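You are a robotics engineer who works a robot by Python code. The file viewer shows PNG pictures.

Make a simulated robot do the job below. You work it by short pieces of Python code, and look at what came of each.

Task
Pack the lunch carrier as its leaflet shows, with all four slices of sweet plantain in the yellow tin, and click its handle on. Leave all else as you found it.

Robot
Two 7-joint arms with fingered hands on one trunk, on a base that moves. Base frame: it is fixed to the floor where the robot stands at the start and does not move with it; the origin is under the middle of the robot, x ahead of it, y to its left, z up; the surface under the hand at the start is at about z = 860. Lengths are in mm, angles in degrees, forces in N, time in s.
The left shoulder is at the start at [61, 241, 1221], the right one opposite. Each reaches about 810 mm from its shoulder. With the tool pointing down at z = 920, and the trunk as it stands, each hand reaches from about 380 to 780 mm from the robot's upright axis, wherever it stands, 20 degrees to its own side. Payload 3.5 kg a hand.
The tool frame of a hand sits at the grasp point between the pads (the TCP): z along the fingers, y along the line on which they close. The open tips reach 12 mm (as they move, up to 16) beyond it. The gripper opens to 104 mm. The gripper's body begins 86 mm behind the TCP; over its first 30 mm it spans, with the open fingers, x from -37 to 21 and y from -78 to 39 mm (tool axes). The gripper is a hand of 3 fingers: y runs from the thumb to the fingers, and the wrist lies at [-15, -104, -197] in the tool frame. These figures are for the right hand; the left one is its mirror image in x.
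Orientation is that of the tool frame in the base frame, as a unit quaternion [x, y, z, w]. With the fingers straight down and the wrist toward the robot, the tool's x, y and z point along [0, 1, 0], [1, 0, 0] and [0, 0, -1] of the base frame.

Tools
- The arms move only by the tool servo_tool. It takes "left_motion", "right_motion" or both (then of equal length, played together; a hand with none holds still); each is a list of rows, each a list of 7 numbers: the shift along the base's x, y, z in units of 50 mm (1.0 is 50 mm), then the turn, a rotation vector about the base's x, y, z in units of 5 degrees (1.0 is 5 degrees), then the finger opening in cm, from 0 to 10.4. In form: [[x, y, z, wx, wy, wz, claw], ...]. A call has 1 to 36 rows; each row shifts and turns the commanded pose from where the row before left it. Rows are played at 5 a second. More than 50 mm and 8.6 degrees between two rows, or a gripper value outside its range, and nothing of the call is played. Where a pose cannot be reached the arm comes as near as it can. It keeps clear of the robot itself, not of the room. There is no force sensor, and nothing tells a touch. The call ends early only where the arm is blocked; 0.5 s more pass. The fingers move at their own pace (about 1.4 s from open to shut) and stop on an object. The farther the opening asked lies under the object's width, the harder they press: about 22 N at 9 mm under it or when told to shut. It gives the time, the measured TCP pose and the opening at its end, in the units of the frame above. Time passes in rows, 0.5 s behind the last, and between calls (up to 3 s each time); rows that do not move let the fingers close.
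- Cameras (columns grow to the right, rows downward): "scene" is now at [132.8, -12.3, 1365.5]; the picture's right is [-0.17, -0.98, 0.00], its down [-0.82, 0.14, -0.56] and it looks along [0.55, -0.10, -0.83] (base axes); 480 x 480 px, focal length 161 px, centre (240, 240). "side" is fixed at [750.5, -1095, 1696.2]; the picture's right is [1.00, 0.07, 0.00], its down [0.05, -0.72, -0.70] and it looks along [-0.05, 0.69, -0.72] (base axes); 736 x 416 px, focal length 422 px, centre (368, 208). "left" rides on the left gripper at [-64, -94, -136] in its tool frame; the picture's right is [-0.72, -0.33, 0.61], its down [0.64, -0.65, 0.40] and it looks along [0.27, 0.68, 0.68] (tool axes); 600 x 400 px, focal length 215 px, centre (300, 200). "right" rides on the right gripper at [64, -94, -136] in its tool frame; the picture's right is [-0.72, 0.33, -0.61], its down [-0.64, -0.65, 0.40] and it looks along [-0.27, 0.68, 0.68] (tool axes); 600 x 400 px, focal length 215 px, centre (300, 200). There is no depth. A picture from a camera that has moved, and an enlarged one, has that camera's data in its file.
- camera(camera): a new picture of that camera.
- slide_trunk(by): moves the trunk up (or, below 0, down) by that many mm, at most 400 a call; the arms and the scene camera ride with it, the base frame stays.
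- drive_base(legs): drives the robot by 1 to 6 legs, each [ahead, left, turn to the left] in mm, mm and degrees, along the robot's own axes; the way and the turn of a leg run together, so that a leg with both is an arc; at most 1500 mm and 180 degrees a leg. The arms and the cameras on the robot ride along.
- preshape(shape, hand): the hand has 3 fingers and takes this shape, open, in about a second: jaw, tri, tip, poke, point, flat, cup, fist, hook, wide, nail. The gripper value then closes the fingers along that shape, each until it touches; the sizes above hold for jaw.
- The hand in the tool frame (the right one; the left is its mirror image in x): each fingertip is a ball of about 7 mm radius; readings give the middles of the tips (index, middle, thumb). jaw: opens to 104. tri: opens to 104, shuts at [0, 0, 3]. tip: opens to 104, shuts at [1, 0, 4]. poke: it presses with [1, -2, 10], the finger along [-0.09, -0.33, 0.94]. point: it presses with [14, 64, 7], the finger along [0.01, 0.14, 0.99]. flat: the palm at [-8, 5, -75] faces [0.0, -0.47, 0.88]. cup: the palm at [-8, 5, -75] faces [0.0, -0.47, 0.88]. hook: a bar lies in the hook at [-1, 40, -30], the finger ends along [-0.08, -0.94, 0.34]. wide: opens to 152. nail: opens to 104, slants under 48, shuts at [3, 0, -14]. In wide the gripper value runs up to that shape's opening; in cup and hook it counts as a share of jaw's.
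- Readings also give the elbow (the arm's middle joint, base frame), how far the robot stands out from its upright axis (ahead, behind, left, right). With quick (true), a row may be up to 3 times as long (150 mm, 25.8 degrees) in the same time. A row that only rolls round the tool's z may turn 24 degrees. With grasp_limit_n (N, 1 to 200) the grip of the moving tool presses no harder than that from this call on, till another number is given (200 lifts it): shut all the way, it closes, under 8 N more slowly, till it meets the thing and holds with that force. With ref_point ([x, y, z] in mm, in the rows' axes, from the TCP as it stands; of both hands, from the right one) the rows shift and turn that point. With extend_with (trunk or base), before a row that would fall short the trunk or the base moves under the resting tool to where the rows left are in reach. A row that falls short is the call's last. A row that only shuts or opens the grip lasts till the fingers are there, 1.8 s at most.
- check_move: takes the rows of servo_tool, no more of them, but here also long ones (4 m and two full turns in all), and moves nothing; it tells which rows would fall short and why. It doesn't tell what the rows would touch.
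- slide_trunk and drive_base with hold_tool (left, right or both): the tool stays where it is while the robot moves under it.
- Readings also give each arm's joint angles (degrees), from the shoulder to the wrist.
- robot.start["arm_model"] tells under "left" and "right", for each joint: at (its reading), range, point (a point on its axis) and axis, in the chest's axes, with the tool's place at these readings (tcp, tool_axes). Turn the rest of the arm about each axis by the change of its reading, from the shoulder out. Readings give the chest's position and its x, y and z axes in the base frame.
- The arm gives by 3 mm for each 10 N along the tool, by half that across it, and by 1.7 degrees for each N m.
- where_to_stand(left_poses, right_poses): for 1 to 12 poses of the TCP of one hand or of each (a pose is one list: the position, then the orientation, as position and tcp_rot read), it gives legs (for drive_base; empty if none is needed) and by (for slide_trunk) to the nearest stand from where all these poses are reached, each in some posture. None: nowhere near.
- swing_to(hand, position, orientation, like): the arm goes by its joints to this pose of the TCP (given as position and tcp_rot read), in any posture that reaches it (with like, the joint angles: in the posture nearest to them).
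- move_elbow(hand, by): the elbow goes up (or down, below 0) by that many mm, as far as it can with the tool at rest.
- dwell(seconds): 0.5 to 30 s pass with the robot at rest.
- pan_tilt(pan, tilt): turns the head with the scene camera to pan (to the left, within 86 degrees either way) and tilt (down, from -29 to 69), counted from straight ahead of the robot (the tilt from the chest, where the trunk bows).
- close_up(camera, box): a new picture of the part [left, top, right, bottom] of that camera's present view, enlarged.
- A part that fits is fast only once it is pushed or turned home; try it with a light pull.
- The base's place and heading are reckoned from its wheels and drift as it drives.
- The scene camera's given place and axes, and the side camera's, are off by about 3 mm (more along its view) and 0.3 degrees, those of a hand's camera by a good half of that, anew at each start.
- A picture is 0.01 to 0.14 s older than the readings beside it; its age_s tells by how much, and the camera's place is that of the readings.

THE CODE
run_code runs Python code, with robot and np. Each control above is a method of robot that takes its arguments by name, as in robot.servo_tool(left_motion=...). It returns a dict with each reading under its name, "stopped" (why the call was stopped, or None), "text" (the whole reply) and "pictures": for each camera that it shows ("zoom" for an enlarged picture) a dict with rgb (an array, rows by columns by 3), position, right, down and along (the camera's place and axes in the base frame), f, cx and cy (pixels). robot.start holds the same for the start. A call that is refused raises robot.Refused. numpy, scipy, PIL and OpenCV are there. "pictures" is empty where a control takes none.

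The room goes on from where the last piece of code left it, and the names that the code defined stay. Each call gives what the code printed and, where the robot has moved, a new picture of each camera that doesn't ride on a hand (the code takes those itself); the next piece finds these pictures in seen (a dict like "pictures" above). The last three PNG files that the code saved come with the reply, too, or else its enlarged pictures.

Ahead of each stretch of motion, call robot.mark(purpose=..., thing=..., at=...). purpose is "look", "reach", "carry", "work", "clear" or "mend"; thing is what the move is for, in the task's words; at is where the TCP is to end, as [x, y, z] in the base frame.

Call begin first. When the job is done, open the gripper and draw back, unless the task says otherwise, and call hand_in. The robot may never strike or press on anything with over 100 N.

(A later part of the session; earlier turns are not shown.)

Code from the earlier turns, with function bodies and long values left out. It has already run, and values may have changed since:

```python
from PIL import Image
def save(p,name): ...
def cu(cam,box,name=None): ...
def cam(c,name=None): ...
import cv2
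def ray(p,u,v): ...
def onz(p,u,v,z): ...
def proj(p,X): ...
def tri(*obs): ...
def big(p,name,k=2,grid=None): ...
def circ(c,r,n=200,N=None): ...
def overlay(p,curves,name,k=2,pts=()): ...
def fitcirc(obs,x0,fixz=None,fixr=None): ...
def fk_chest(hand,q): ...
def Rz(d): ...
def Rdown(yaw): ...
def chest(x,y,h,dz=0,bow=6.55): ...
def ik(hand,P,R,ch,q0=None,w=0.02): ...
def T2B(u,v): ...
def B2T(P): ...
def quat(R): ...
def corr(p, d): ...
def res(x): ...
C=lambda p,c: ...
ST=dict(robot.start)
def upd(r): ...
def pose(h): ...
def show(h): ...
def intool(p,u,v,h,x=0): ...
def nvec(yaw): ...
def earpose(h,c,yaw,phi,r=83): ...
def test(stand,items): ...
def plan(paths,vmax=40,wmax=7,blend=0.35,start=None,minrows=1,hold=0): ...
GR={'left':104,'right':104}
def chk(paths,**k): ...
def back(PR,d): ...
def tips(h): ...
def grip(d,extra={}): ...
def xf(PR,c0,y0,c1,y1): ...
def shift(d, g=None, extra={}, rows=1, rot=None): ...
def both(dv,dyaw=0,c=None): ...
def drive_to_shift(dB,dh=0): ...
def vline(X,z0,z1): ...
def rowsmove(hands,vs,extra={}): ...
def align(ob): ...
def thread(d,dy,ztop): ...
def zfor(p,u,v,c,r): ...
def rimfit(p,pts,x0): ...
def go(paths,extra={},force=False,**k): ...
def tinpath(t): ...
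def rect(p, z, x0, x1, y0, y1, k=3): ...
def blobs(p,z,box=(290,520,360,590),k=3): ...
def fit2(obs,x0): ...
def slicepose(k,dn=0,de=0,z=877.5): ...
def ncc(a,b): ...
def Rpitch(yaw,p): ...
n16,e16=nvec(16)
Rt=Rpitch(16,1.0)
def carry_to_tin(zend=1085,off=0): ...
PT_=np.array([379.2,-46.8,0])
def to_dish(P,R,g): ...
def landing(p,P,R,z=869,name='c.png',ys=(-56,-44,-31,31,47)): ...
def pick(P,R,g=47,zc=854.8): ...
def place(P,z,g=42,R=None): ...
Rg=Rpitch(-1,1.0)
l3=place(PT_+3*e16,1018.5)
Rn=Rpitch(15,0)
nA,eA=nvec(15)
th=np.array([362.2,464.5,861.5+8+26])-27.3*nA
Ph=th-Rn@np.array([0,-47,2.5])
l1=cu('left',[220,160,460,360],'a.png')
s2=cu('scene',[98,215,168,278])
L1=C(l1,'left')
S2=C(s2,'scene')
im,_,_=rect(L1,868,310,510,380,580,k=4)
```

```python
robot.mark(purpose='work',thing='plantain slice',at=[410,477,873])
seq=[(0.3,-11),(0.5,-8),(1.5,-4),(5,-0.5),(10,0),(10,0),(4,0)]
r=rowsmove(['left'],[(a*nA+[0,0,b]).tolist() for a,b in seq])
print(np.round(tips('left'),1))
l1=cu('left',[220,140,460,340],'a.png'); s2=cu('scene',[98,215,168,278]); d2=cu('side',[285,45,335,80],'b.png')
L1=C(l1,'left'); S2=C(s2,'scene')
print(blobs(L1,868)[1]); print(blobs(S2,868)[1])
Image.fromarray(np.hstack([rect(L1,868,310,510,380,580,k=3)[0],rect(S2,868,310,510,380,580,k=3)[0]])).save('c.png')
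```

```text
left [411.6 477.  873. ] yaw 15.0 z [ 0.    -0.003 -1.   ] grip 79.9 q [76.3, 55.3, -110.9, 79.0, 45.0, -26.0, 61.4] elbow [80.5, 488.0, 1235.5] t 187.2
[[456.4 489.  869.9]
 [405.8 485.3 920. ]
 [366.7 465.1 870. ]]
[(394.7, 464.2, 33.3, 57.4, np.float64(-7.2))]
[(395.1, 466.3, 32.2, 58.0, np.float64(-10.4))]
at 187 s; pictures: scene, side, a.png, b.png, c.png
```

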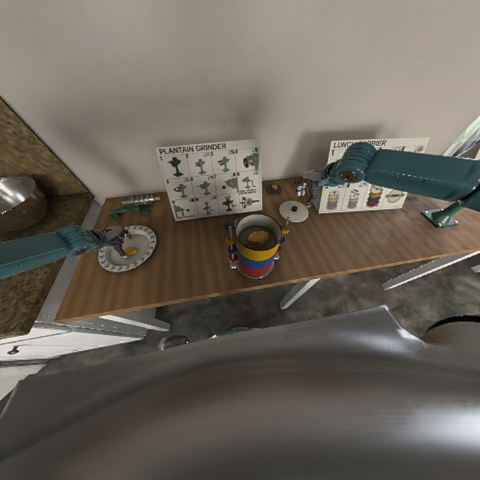

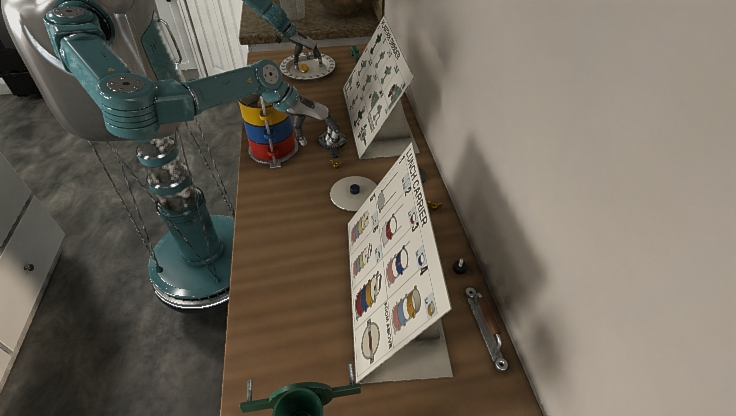

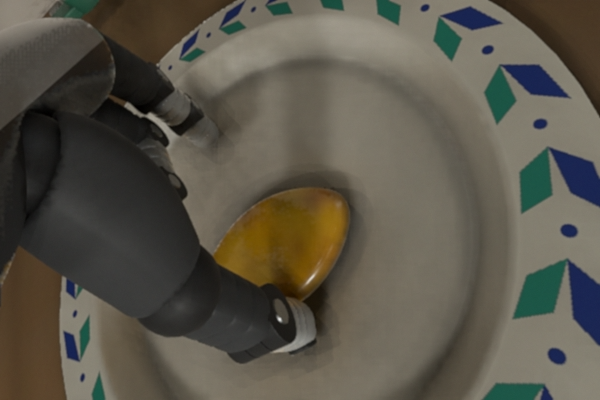

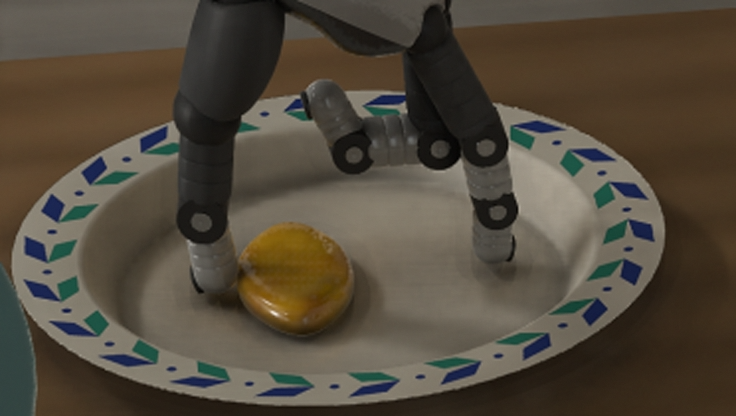

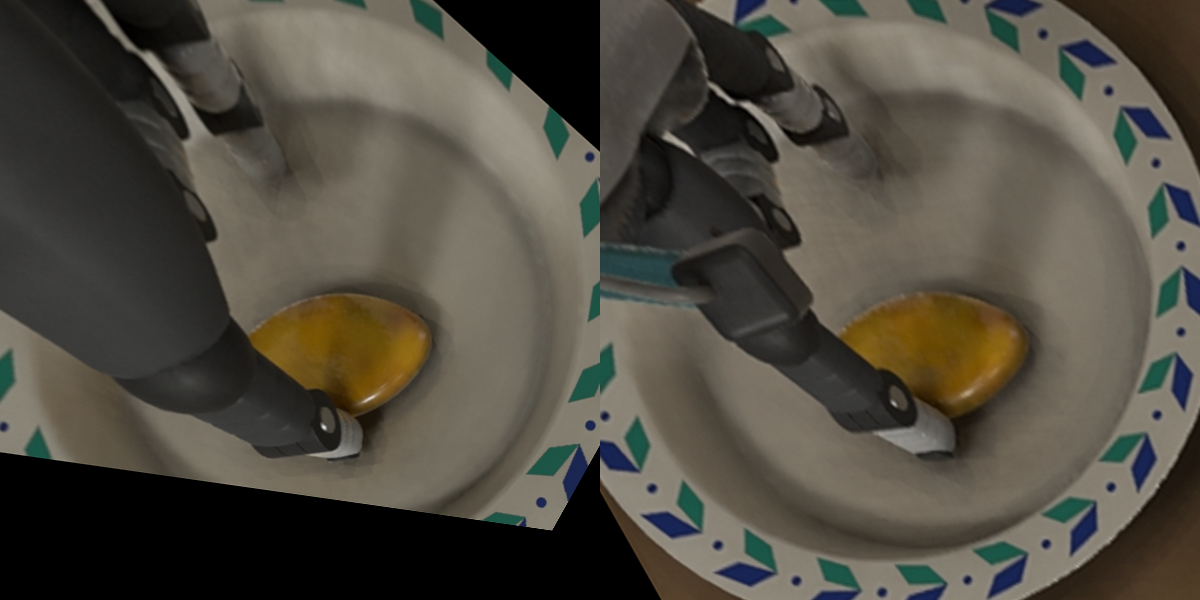

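```python
robot.mark(purpose='reach',thing='plantain slice',at=[391,469,855])
Rg=Rpitch(10,1.0)
r=go({'left':[(np.array([403,474,886.]),Rpitch(13,0.5),66),(np.array([391.3,469,884.]),Rg,47)]},vmax=10,hold=2); print(ST['left_fingertips'])
l1=cu('left',[230,140,470,340]); print(blobs(C(l1,'left'),868)[1])
pick([391.3,469],Rg,zc=854.8)
```

```text
err left [-0.7 -0.2  0.2] 0.3 | left [390.6 468.8 884.2] yaw 10.2 z [ 0.018  0.006 -1.   ] grip 46.8 q [76.5, 60.5, -110.4, 86.2, 41.3, -25.1, 59.8] elbow [61.6, 499.3, 1245.5] t 189.0
[[-0.9, 29.4, -14.6], [8.4, -4.4, -48.3], [-0.8, -30.7, -13.7]]
[(391.1, 468.6, 38.3, 63.3, np.float64(6.6))]
  err left [-0.5  0.8  0.5] 0.6 | left [390.8 469.8 855.3] yaw 9.7 z [ 0.01   0.005 -1.   ] grip 47.5 q [72.2, 57.4, -109.6, 80.8, 39.6, -21.9, 60.7] elbow [66.1, 492.0, 1226.1] t 190.3
left [390.5 470.  855.7] yaw 9.7 z [ 0.012  0.005 -1.   ] grip 33.1 q [72.2, 57.5, -109.6, 80.9, 39.6, -21.9, 60.8] elbow [66.1, 492.0, 1226.1] t 191.8
[[-2.4, 23.3, -14.9], [8.6, -4.1, -52.7], [-2.5, -24.4, -14.5]]
left [390.9 468.1 884.8] yaw 9.7 z [ 0.01   0.005 -1.   ] grip 32.9 q [76.7, 60.4, -110.4, 85.8, 43.9, -25.1, 57.0] elbow [62.2, 499.0, 1249.8] t 193.1
[[-2.4, 23.3, -14.9], [8.7, -4.1, -56.4], [-2.5, -24.4, -14.5]]
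at 193 s; pictures: scene, side, a.png, b.png, c.png
```

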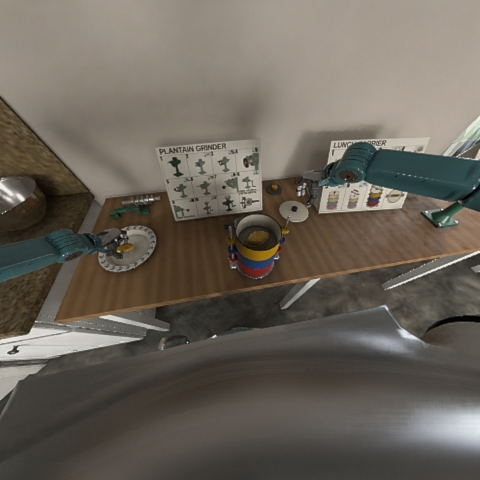

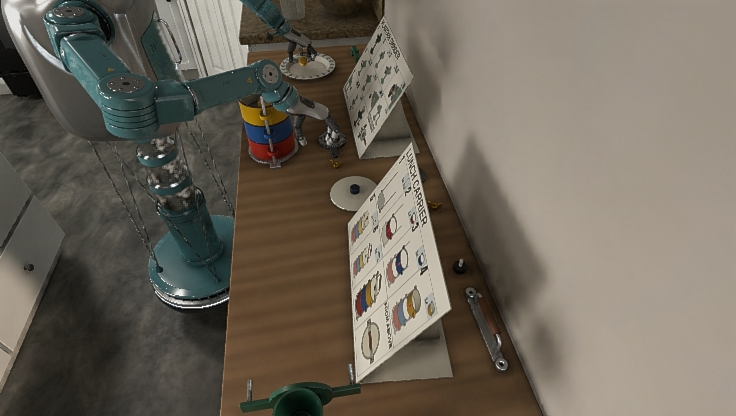

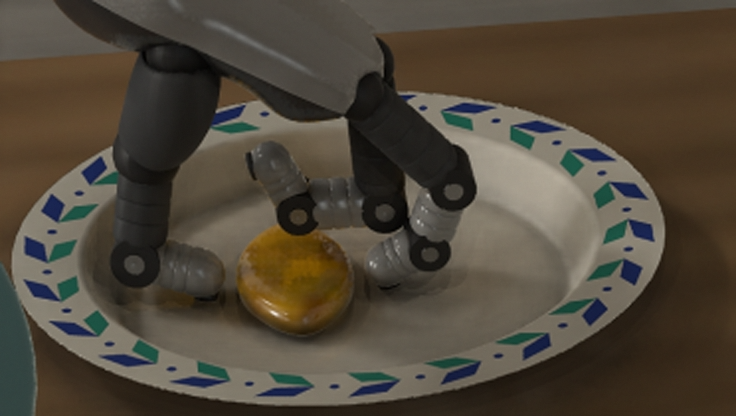

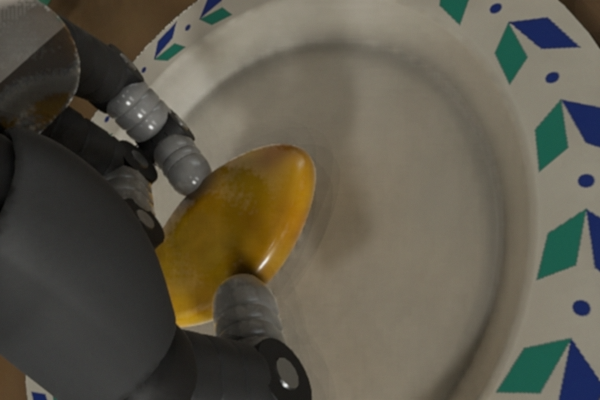

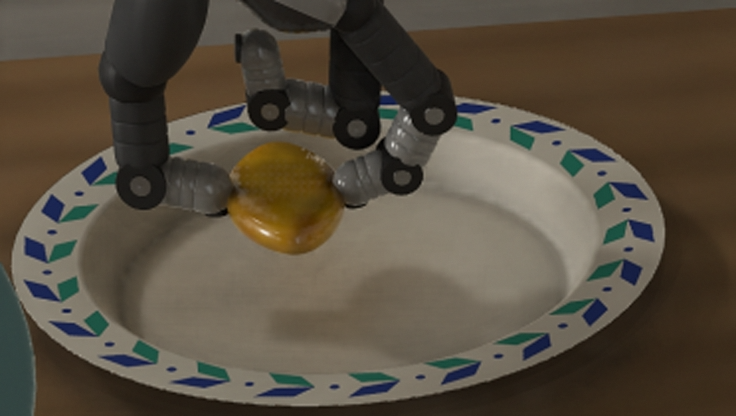

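```python
s2=cu('scene',[235,215,285,262],'a.png')
S2=C(s2,'scene'); L3=C(l3,'left')
Image.fromarray(np.vstack([np.hstack([rect(p,z,335,425,-95,5,k=4)[0] for z in(1015,1025,1035)]) for p in(S2,L3)])).save('b.png')
```

```text
at 193 s; pictures: a.png, b.png
```

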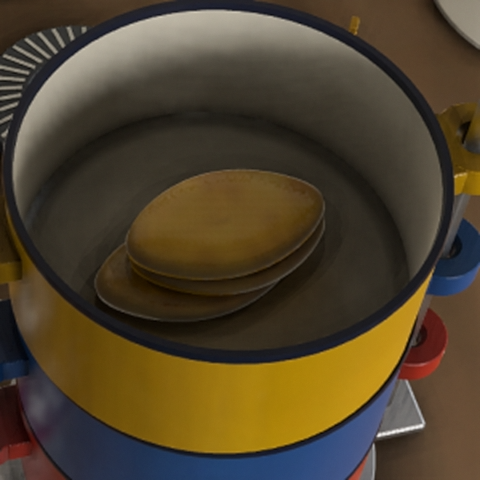

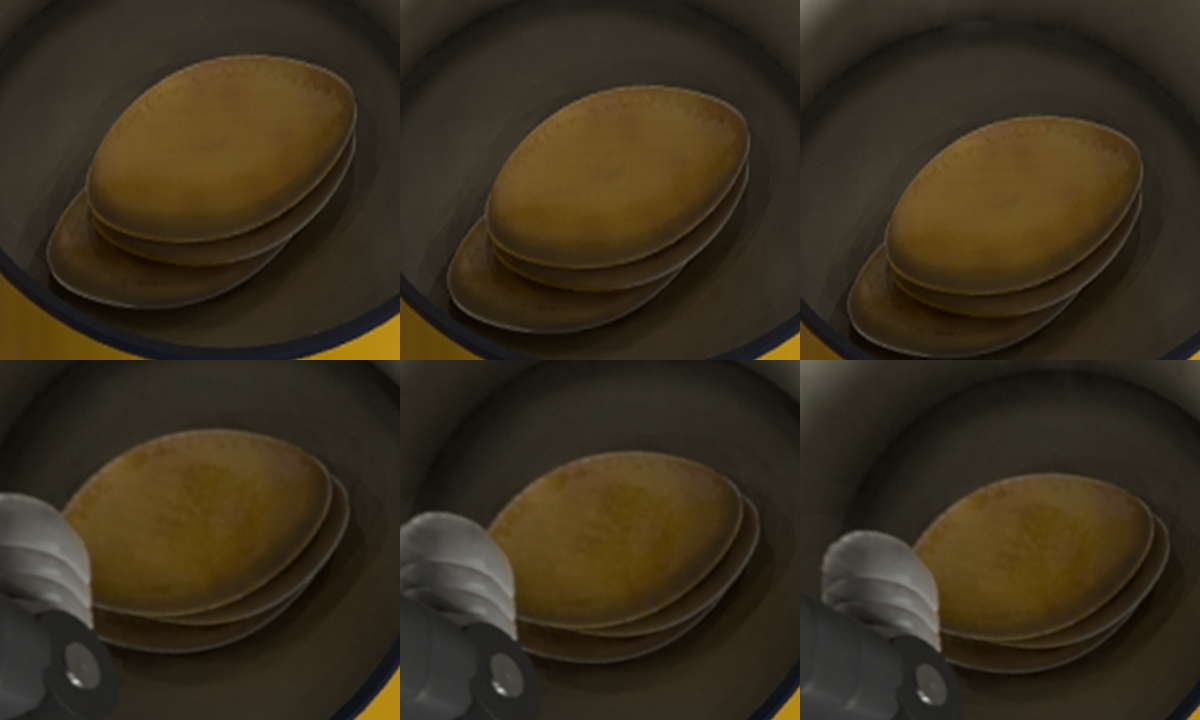

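```python
l3=place(PT_+1*e16,1029)
r1=cu('right',[215,190,345,300],'a.png')
```

```text
err left [ 0.8  2.4 -1.3] 0.4 | left [ 379.7  -43.4 1064.7] yaw 16.3 z [ 0.02  0.   -1.  ] grip 31.9 q [89.3, -7.9, -95.3, 98.6, 49.1, -98.7, 108.5] elbow [258.2, 221.0, 1284.0] t 197.6
  err left [-0.6 -2.3  2.2] 0.5 | left [ 378.3  -48.1 1031.2] yaw 15.7 z [ 0.02  0.01 -1.  ] grip 31.9 q [81.6, -8.4, -95.5, 96.5, 41.4, -99.5, 105.7] elbow [253.3, 214.1, 1244.3] t 198.9
left [ 378.1  -48.  1031.4] yaw 15.7 z [ 0.02  0.01 -1.  ] grip 41.8 q [81.6, -8.3, -95.6, 96.6, 41.5, -99.4, 105.8] elbow [254.9, 217.3, 1242.1] t 200.1
   tips [[-1.2, 27.7, -14.3], [8.8, -4.3, -48.1], [-1.5, -29.2, -14.1]]
left [ 378.8  -46.7 1072.4] yaw 15.7 z [ 0.02  0.01 -1.  ] grip 42.4 q [84.8, -8.3, -90.6, 98.3, 44.8, -103.4, 103.8] elbow [260.3, 215.5, 1264.4] t 201.2
at 201 s; pictures: scene, side, b.png, c.png, a.png
```

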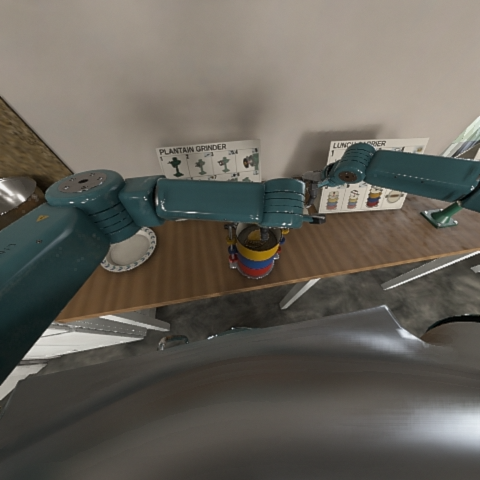

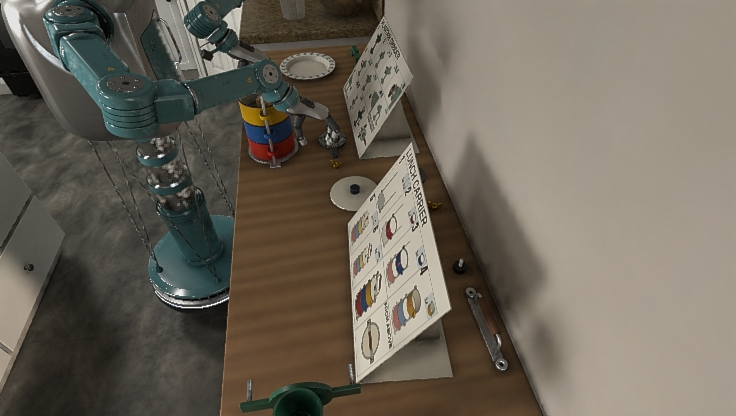

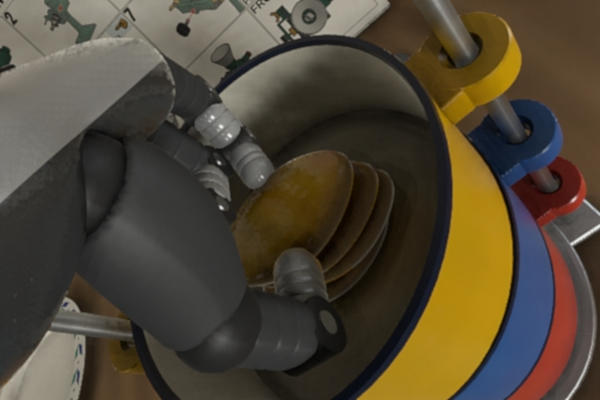

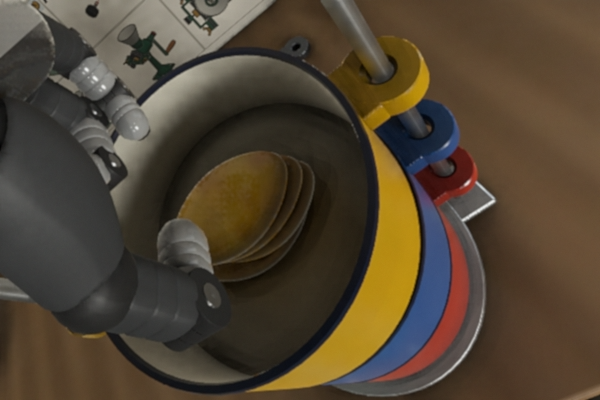

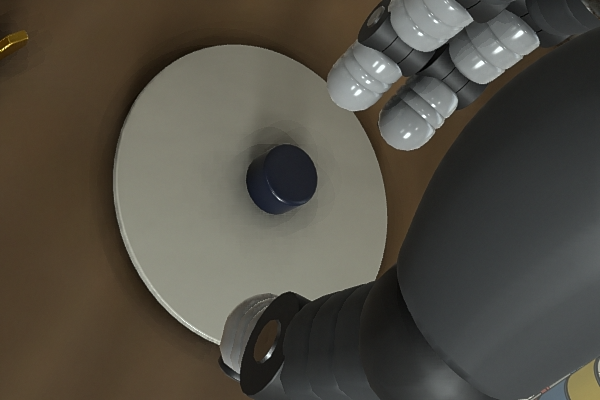

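```python
s2=cu('scene',[272,192,318,232],'a.png'); d2=cu('side',[322,168,392,216],'b.png')
R1=C(r1,'right')
print(fitcirc([(R1,[(113,180),(230,44),(387,220),(160,300),(300,62),(135,100),(378,280)])],[657,-237,868,71],fixr=71))
print([onz(R1,291,174,z).round(1) for z in(884,888,892)])
```

```text
(array([ 653.5, -241.7,  868.2,   71. ]), np.float64(0.9))
[array([ 657. , -242.4,  884. ]), array([ 654.1, -241.5,  888. ]), array([ 651.2, -240.6,  892. ])]
at 201 s; pictures: a.png, b.png
```

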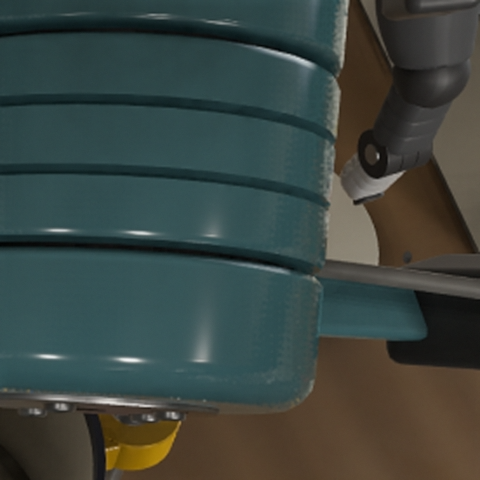

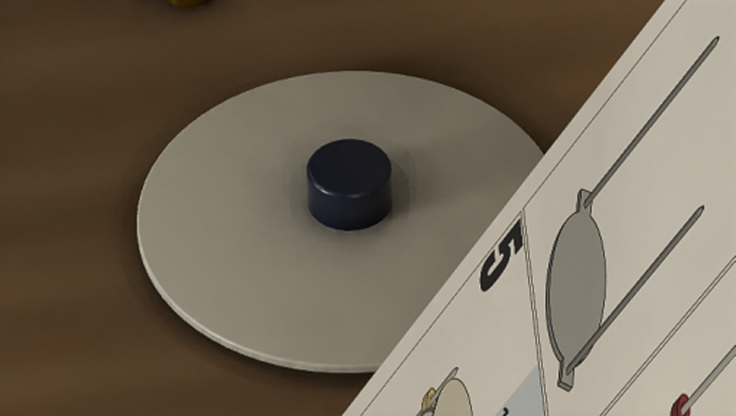

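```python
Rl_=Rdown(14); nL,eL_=nvec(14)
Pk=np.array([654,-241.6,880.5])+1.5*eL_
robot.mark(purpose='reach',thing='lid',at=Pk.round().tolist())
lp=[(np.array([376,-38,1125.]),Rt,44),(np.r_[T2B(350,120),1160],Rt,50),(np.r_[T2B(345,290),1170],Rdown(13),60)]
Pr,Rr=pose('right')
rp=[(Pr+(Pk-Pr)*[0.2,0.2,0.1],Rl_,52),(Pr+(Pk-Pr)*[0.7,0.7,0.4],Rl_,54),(Pk+[0,0,32],Rl_,54)]
r=go({'left':lp,'right':rp},vmax=40,blend=0.45)
r1=cu('right',[170,150,400,340],'a.png'); s2=cu('scene',[225,200,295,270],'b.png')
```

```text
err left [-0.7  1.1 -0.7] 0.6 | left [ 268.3  362.7 1169.3] yaw 13.3 z [ 0.004 -0.008 -1.   ] grip 59.6 q [102.8, 84.4, -85.6, 140.5, 70.3, -77.4, 58.5] elbow [-51.5, 521.7, 1322.8] t 204.5
  err right [-0.   1.3 -1.1] 0.3 | right [ 653.6 -238.8  911.4] yaw 13.8 z [ 0.002 -0.004 -1.   ] grip 53.3 q [71.6, 44.9, -92.8, 61.2, 65.2, -32.5, 30.6] elbow [323.4, -383.6, 1223.4] t 204.5
at 204 s; pictures: scene, side, a.png, b.png
```

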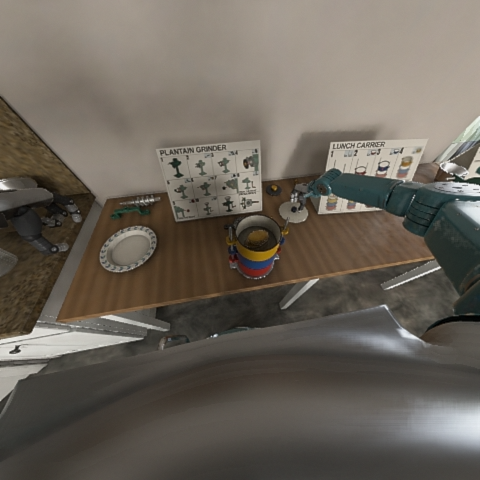

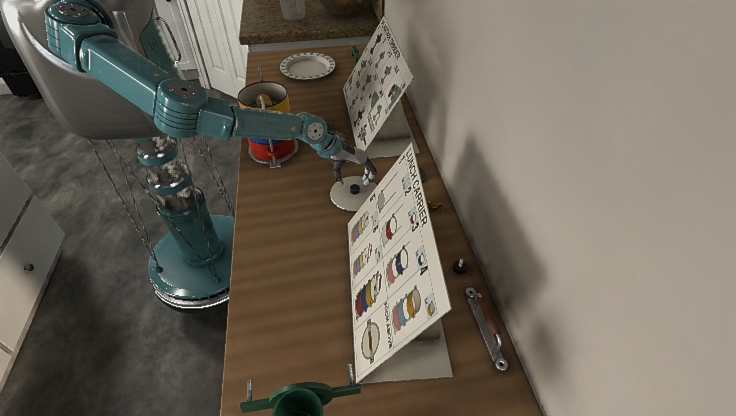

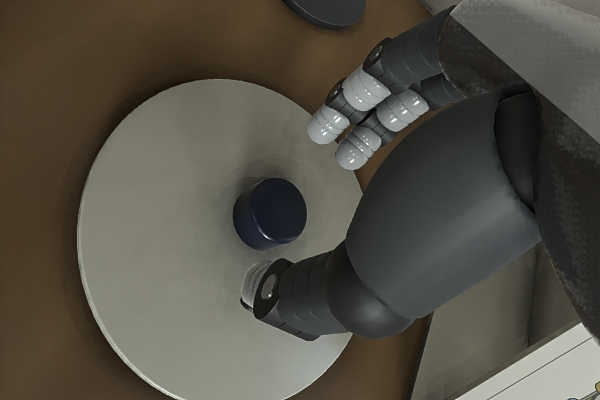

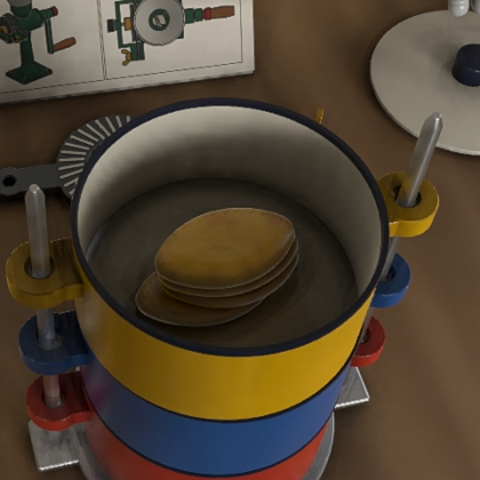

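```python
R1=C(r1,'right'); S2t=C(s2,'scene')
x,_=fitcirc([(R1,[(77,245),(215,78),(110,140),(130,365),(310,380),(290,102),(352,338)])],[657,-237,868,71],fixr=71); print(x,[onz(R1,279,210,z).round(1) for z in(884,888,892)])
tin=rimfit(S2t,[(70,215),(230,98),(390,225),(240,356),(110,135),(340,135),(340,320),(120,310)],[378,-45,1058]); print(tin)
k=onz(R1,279,210,x[2]+19.5)
Pk=np.array([k[0],k[1],x[2]+12.5])+1.5*eL_; print(Pk)
r=go({'right':[(Pk,Rl_,50)]},vmax=13)
r=upd(robot.servo_tool(right_motion=[[0,0,0,0,0,0,0]],grasp_limit_n=15)); GR['right']=0; show('right'); print(ST['right_fingertips'])
r1=cu('right',[170,150,400,340],'a.png'); d2=cu('side',[322,160,392,216],'b.png')
```

```text
[ 654.1 -240.   867.8   71. ] [array([ 656.9, -241.1,  884. ]), array([ 654.3, -240.2,  888. ]), array([ 651.6, -239.2,  892. ])]
[ 382.29610652  -47.3826199  1055.95515198]
[ 654.36836571 -238.87342146  880.3       ]
  err right [ 1.1 -1.   1.5] 0.2 | right [ 655.5 -239.9  881.8] yaw 14.2 z [ 0.001  0.002 -1.   ] grip 50.5 q [69.3, 42.5, -92.4, 56.3, 67.4, -29.2, 27.2] elbow [324.6, -373.3, 1200.3] t 205.8
right [ 655.7 -238.5  883.7] yaw 14.2 z [ 0.005  0.009 -1.   ] grip 35.2 q [69.3, 42.5, -92.4, 56.4, 67.4, -29.1, 27.3] elbow [324.6, -373.3, 1200.3] t 206.7
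[[5.4, 24.0, 3.8], [-10.7, 23.9, 4.0], [0.1, -25.4, 3.3]]
at 207 s; pictures: scene, side, a.png, b.png
```

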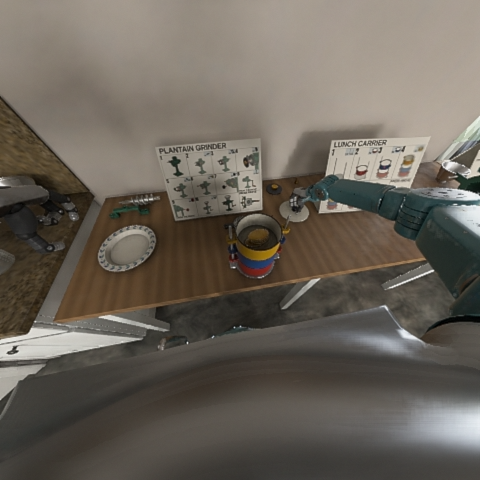

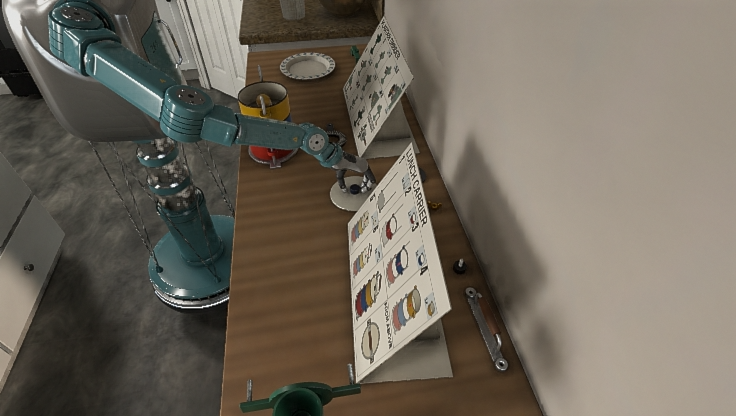

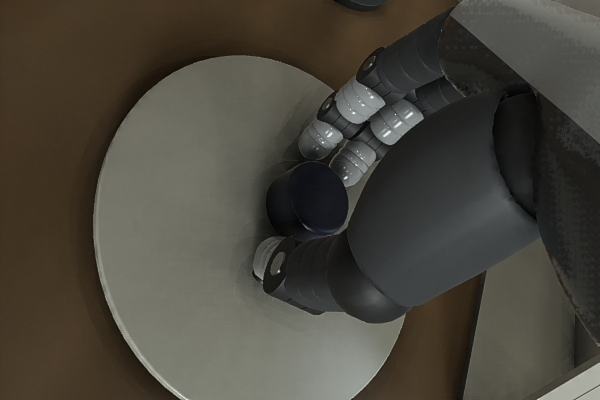

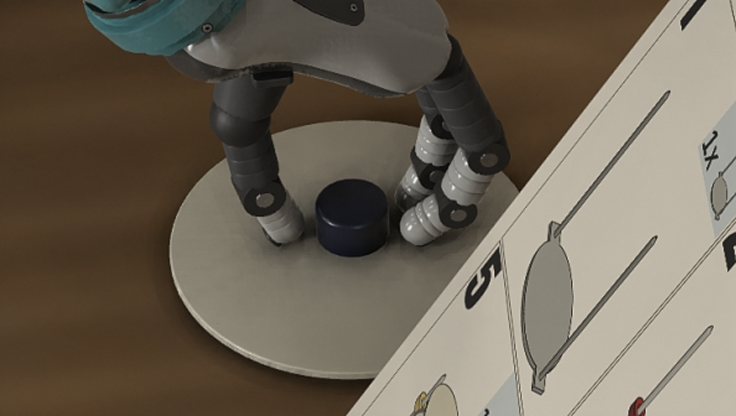

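```python
r=upd(robot.servo_tool(right_motion=[[0,0,4.5/50,0,0,0,0],[0,0,0,0,0,0,0],[0,0,0,0,0,0,0],[0,0,0,0,0,0,0]])); show('right'); print(ST['right_fingertips'])
r1=cu('right',[170,150,400,340],'a.png'); d2=cu('side',[322,160,392,216],'b.png')
```

```text
right [ 654.8 -239.   884.9] yaw 14.2 z [-0.     0.003 -1.   ] grip 20.0 q [69.5, 42.9, -92.4, 57.2, 67.0, -29.8, 27.7] elbow [323.3, -380.2, 1201.7] t 208.0
[[7.5, 14.8, 3.5], [-11.1, 15.5, 4.5], [0.1, -20.1, 2.9]]
at 208 s; pictures: scene, side, a.png, b.png
```

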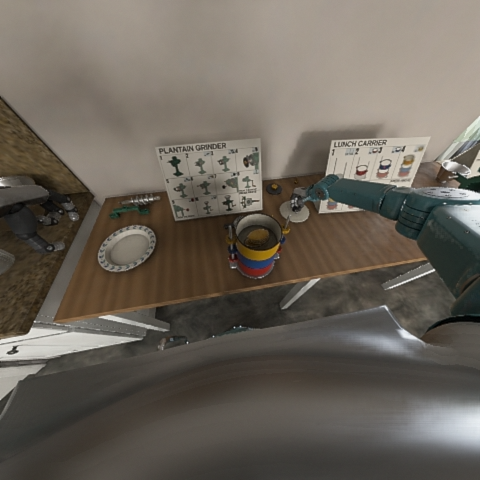

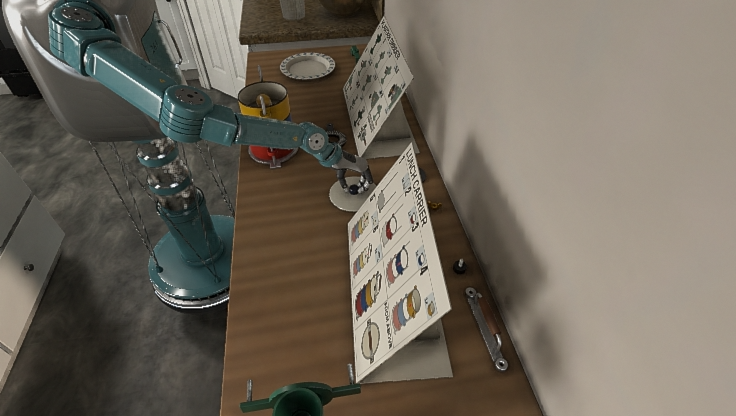

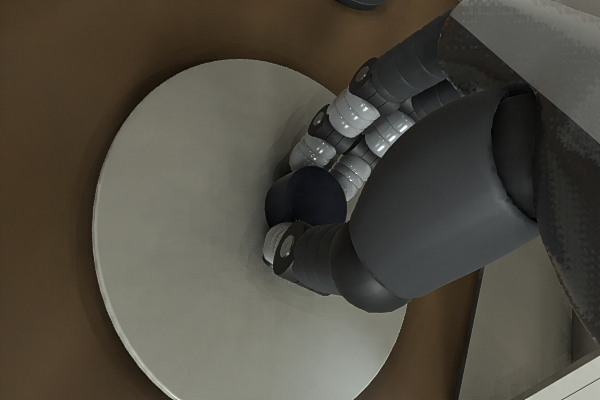

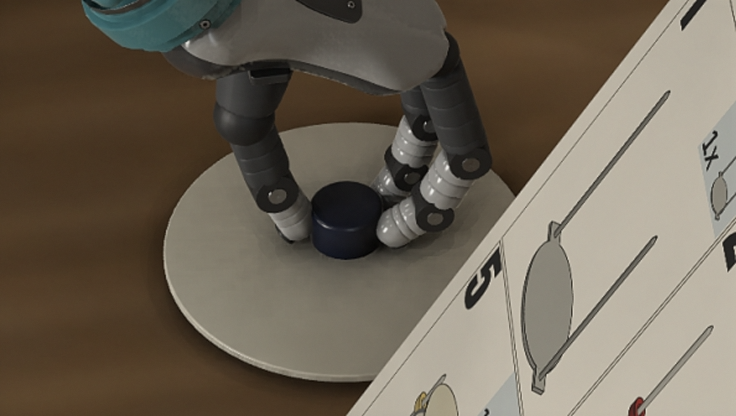

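```python
robot.mark(purpose='carry',thing='lid',at=[382,-46,1076])
r=rowsmove(['right'],[[0,0,6],[0,0,10],[0,0,12]]); print(ST['right_fingertips'])
r1=cu('right',[170,150,400,340],'a.png'); d2=cu('side',[315,140,392,216],'b.png')
R1=C(r1,'right')
```

```text
right [ 654.1 -240.4  914.5] yaw 14.2 z [ 0.001  0.002 -1.   ] grip 19.2 q [72.1, 46.1, -91.6, 62.9, 65.4, -33.7, 29.7] elbow [320.5, -390.7, 1216.4] t 209.0
[[7.5, 14.8, 3.5], [-11.4, 15.6, 3.8], [-0.2, -19.5, 3.6]]
at 209 s; pictures: scene, side, a.png, b.png
```

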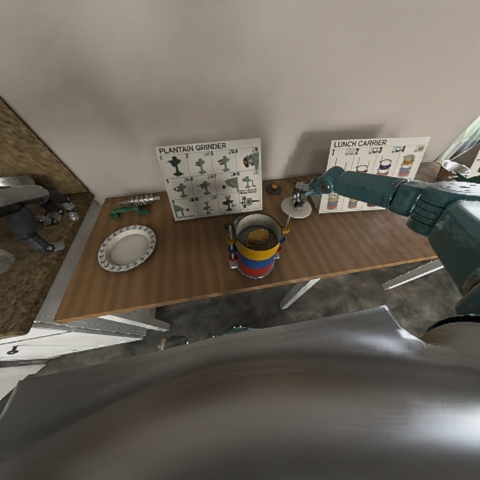

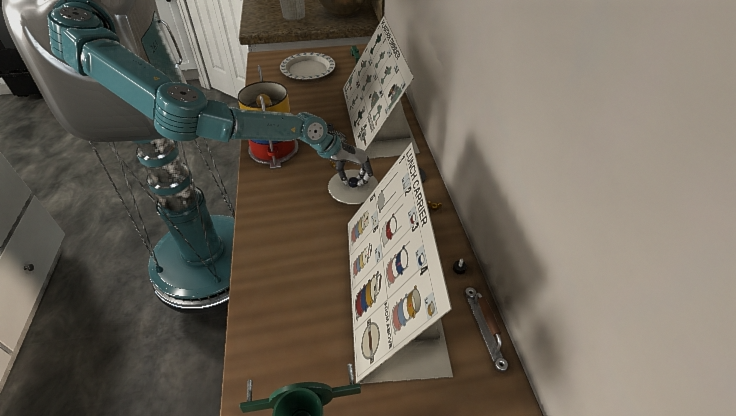

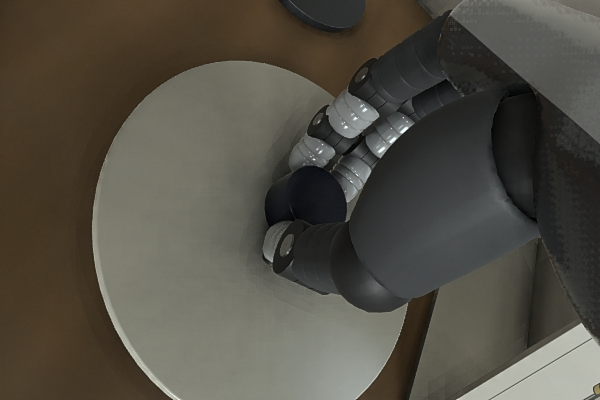

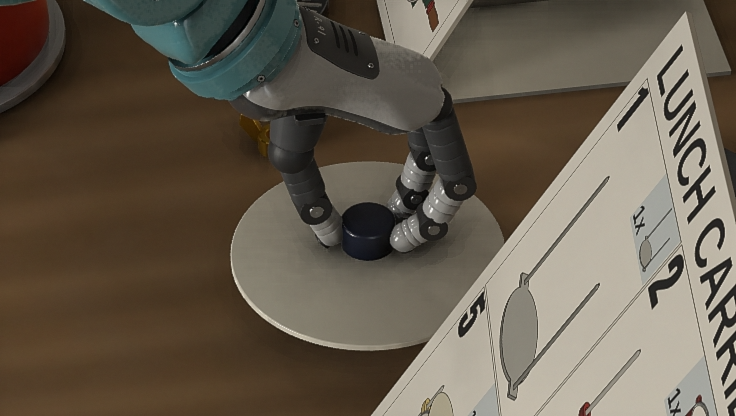

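```python
Pr,Rr=pose('right')
x=rimfit(R1,[(92,230),(240,60),(130,110),(145,372),(310,80),(395,345),(105,305)],[654,-240,899]); offL=x-Pr; print(x,offL)
cTin=np.array([380.6,-46.8,0]); Pt=cTin-np.r_[offL[:2],0]
wp=[(np.array([625,-232,1040.]),Rr,0),(np.array([530,-160,1142.]),Rr,0),(Pt+[10,-5,1142],Rr,0),(Pt+[0,0,1096],Rr,0)]
r=go({'right':wp},vmax=34,blend=0.45)
r1=cu('right',[130,130,430,380],'a.png'); s2=cu('scene',[220,190,300,270],'b.png'); d2=cu('side',[220,50,320,150],'c.png')
```

```text
[ 648.7582285  -244.00404182  896.15685364] [ -5.3417715   -3.60404182 -18.34314636]
  err right [ 0.3  0.5 -1.5] 0.4 | right [ 386.2  -42.7 1094.5] yaw 14.1 z [-0.006  0.002 -1.   ] grip 17.6 q [92.3, 39.6, -91.0, 135.1, 51.3, -92.2, 94.2] elbow [352.1, -354.9, 1294.7] t 212.9
at 213 s; pictures: scene, side, a.png, b.png, c.png
```

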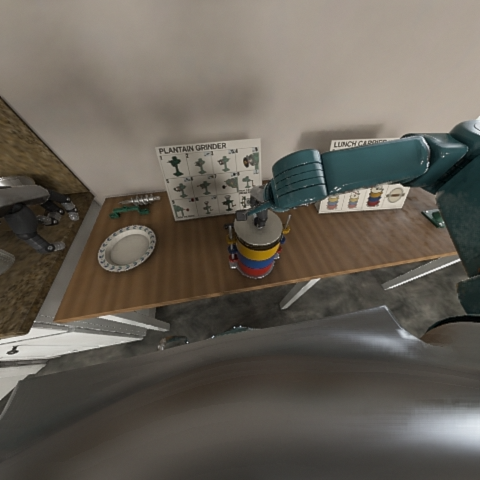

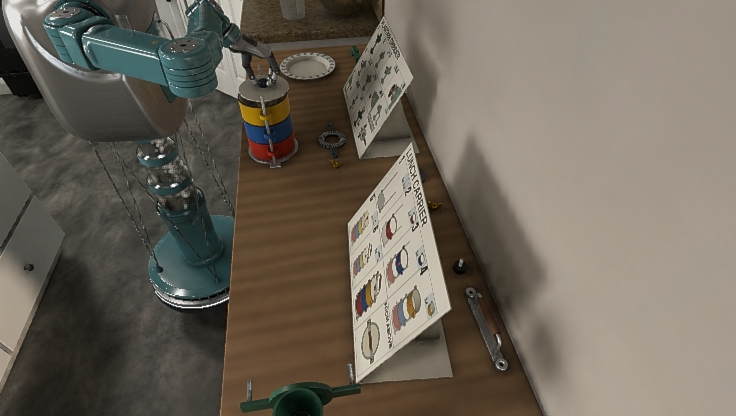

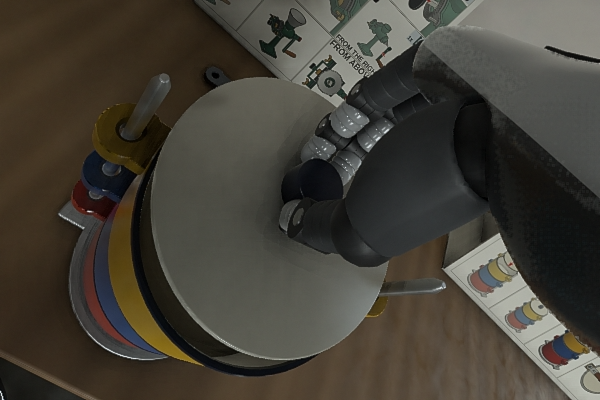

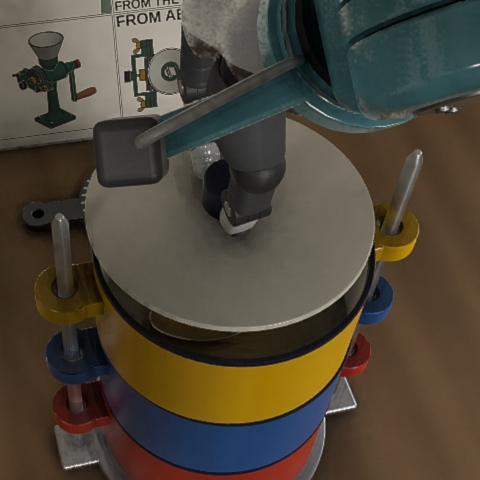

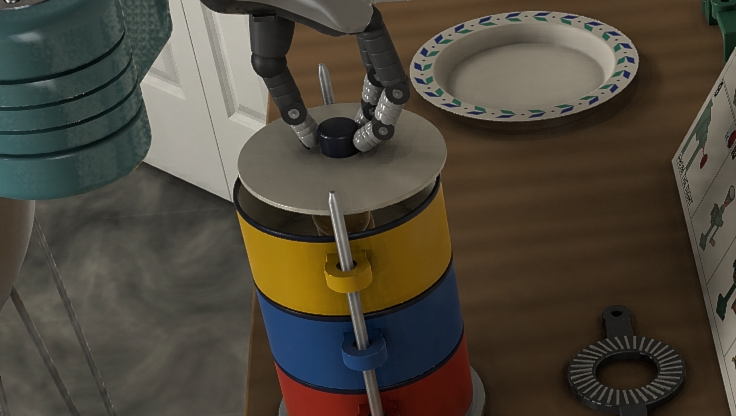

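```python
R1,S2,D2=C(r1,'right'),C(s2,'scene'),C(d2,'side')
lid={'side':(D2,[(238,163),(447,155),(340,213),(340,103),(270,198),(410,195)]),'scene':(S2,[(85,210),(375,230),(235,328),(140,303),(330,301),(340,155)]),'right':(R1,[(151,210),(250,77),(190,110),(270,357),(191,309),(370,309)])}
rim={'side':(D2,[(233,192),(335,241),(442,182),(270,228),(405,223)]),'scene':(S2,[(95,272),(235,364),(150,338),(320,339),(377,265)]),'right':(R1,[(132,215),(165,315),(250,376),(150,160)])}
for k in lid:
    a,_=fitcirc([lid[k]],[380,-46,1076,71],fixz=1076.5); b,_=fitcirc([rim[k]],[380,-46,1057,71],fixz=1057,fixr=71.1)
    print(k,a,b,(b-a)[:2].round(1),rimfit(*lid[k],[380,-46,1076]).round(1))
```

```text
side [ 382.3  -34.5 1067.    72.3] [ 375.5  -40.5 1057.    71. ] [-6.8 -6. ] [ 385.7  -44.7 1082.5]
scene [ 385.9  -42.8 1076.    69.4] [ 382.   -46.7 1057.    71. ] [-3.9 -3.9] [ 392.9  -43.7 1068.2]
right [ 383.7  -45.1 1076.1   71. ] [ 377.   -47.8 1057.    71. ] [-6.7 -2.7] [ 383.7  -45.1 1076.3]
at 213 s; pictures: none, as the robot has not moved
```

```python
r=rowsmove(['right'],[[-3.5,-2.2,-4],[-1.8,-1.1,-5],[0,0,-4],[0,0,0]])
r1=cu('right',[130,130,430,380],'a.png'); s2=cu('scene',[220,195,300,275],'b.png'); d2=cu('side',[228,65,308,125],'c.png')
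```

```text
right [ 382.2  -46.2 1083. ] yaw 14.1 z [-0.006  0.002 -1.   ] grip 17.6 q [90.6, 40.0, -92.4, 136.2, 48.6, -92.0, 95.2] elbow [352.0, -359.3, 1287.7] t 213.7
at 214 s; pictures: scene, side, a.png, b.png, c.png
```

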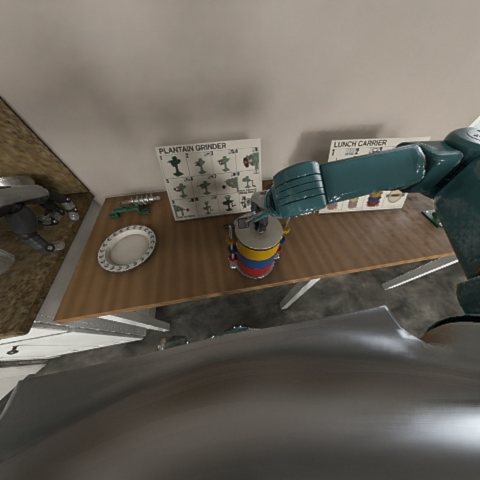

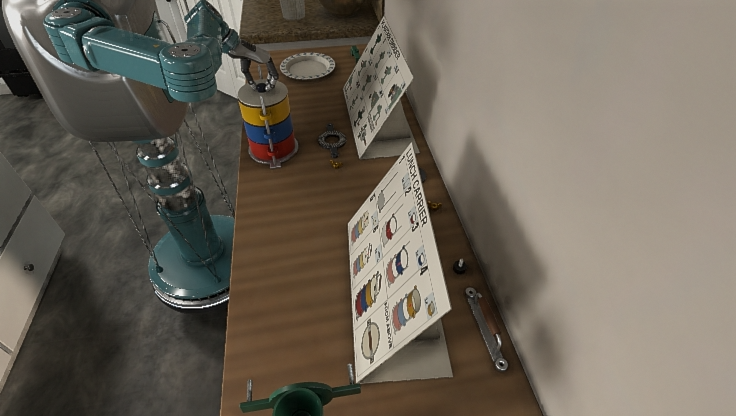

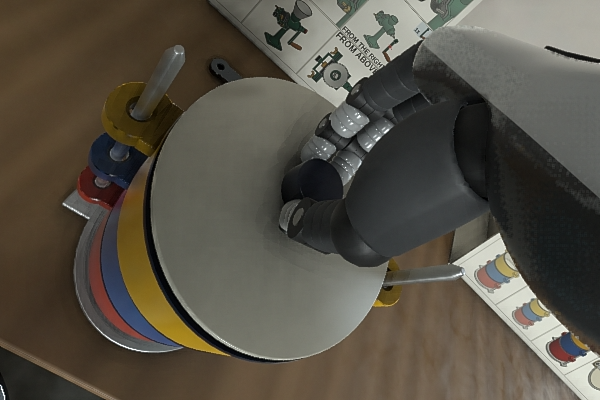

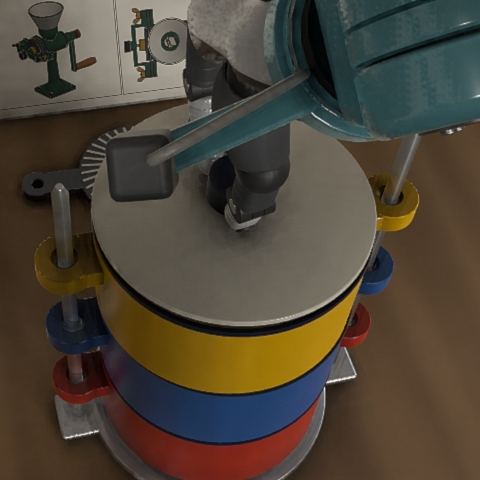

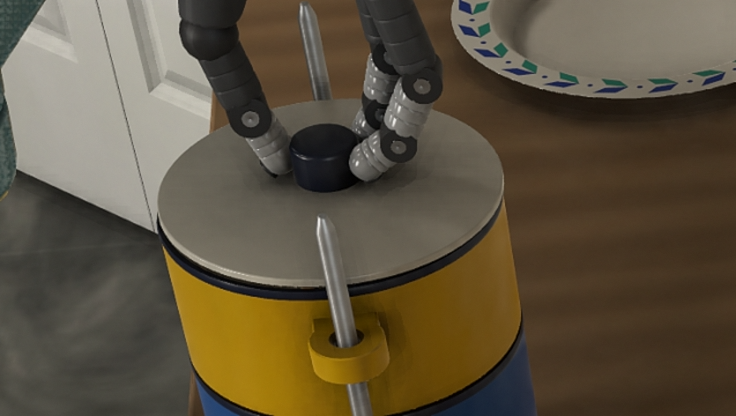

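```python
r=rowsmove(['right'],[[-0.6,0,-3.5],[0,0,-3.5],[0,0,0],[0,0,0]])
r1=cu('right',[130,130,430,380],'a.png'); s2=cu('scene',[220,195,300,275],'b.png'); d2=cu('side',[228,65,308,125],'c.png')
```

```text
right [ 380.7  -46.  1078.2] yaw 14.1 z [-0.001  0.006 -1.   ] grip 18.1 q [90.0, 40.0, -92.7, 136.3, 47.6, -92.0, 95.5] elbow [349.4, -358.9, 1282.0] t 214.6
at 215 s; pictures: scene, side, a.png, b.png, c.png
```

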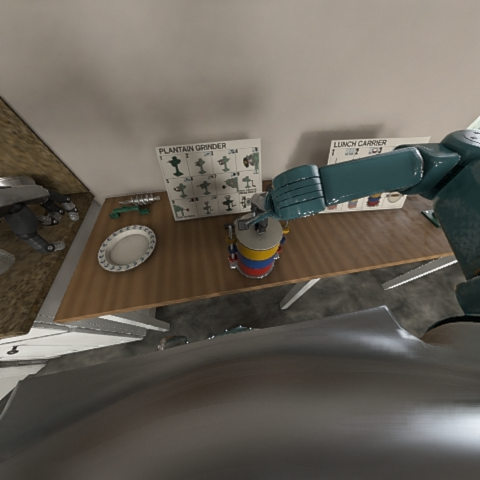

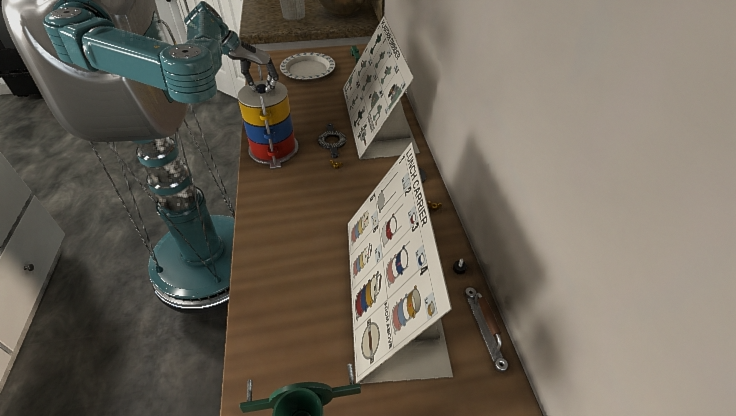

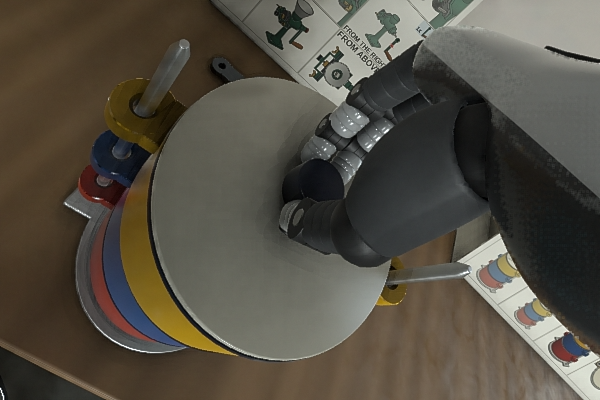

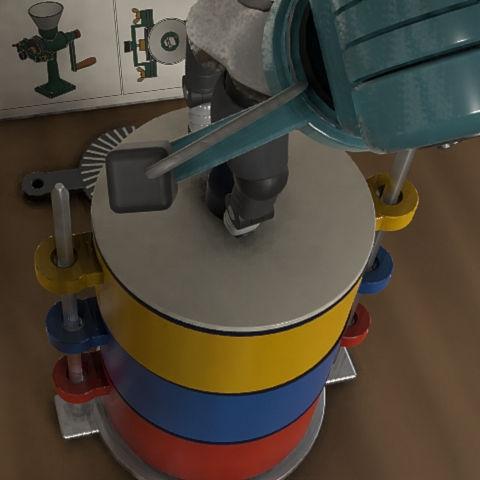

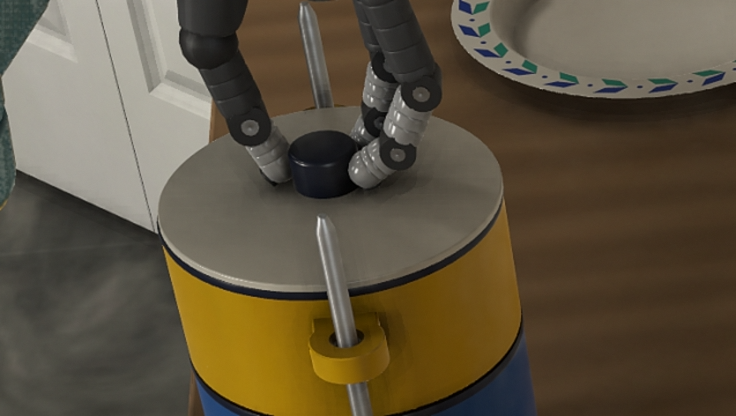

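```python
h1=cu('side',[450,275,530,380],'a.png')
h2=cu('side',[400,230,560,416],'b.png')
```

```text
at 215 s; pictures: a.png, b.png
```

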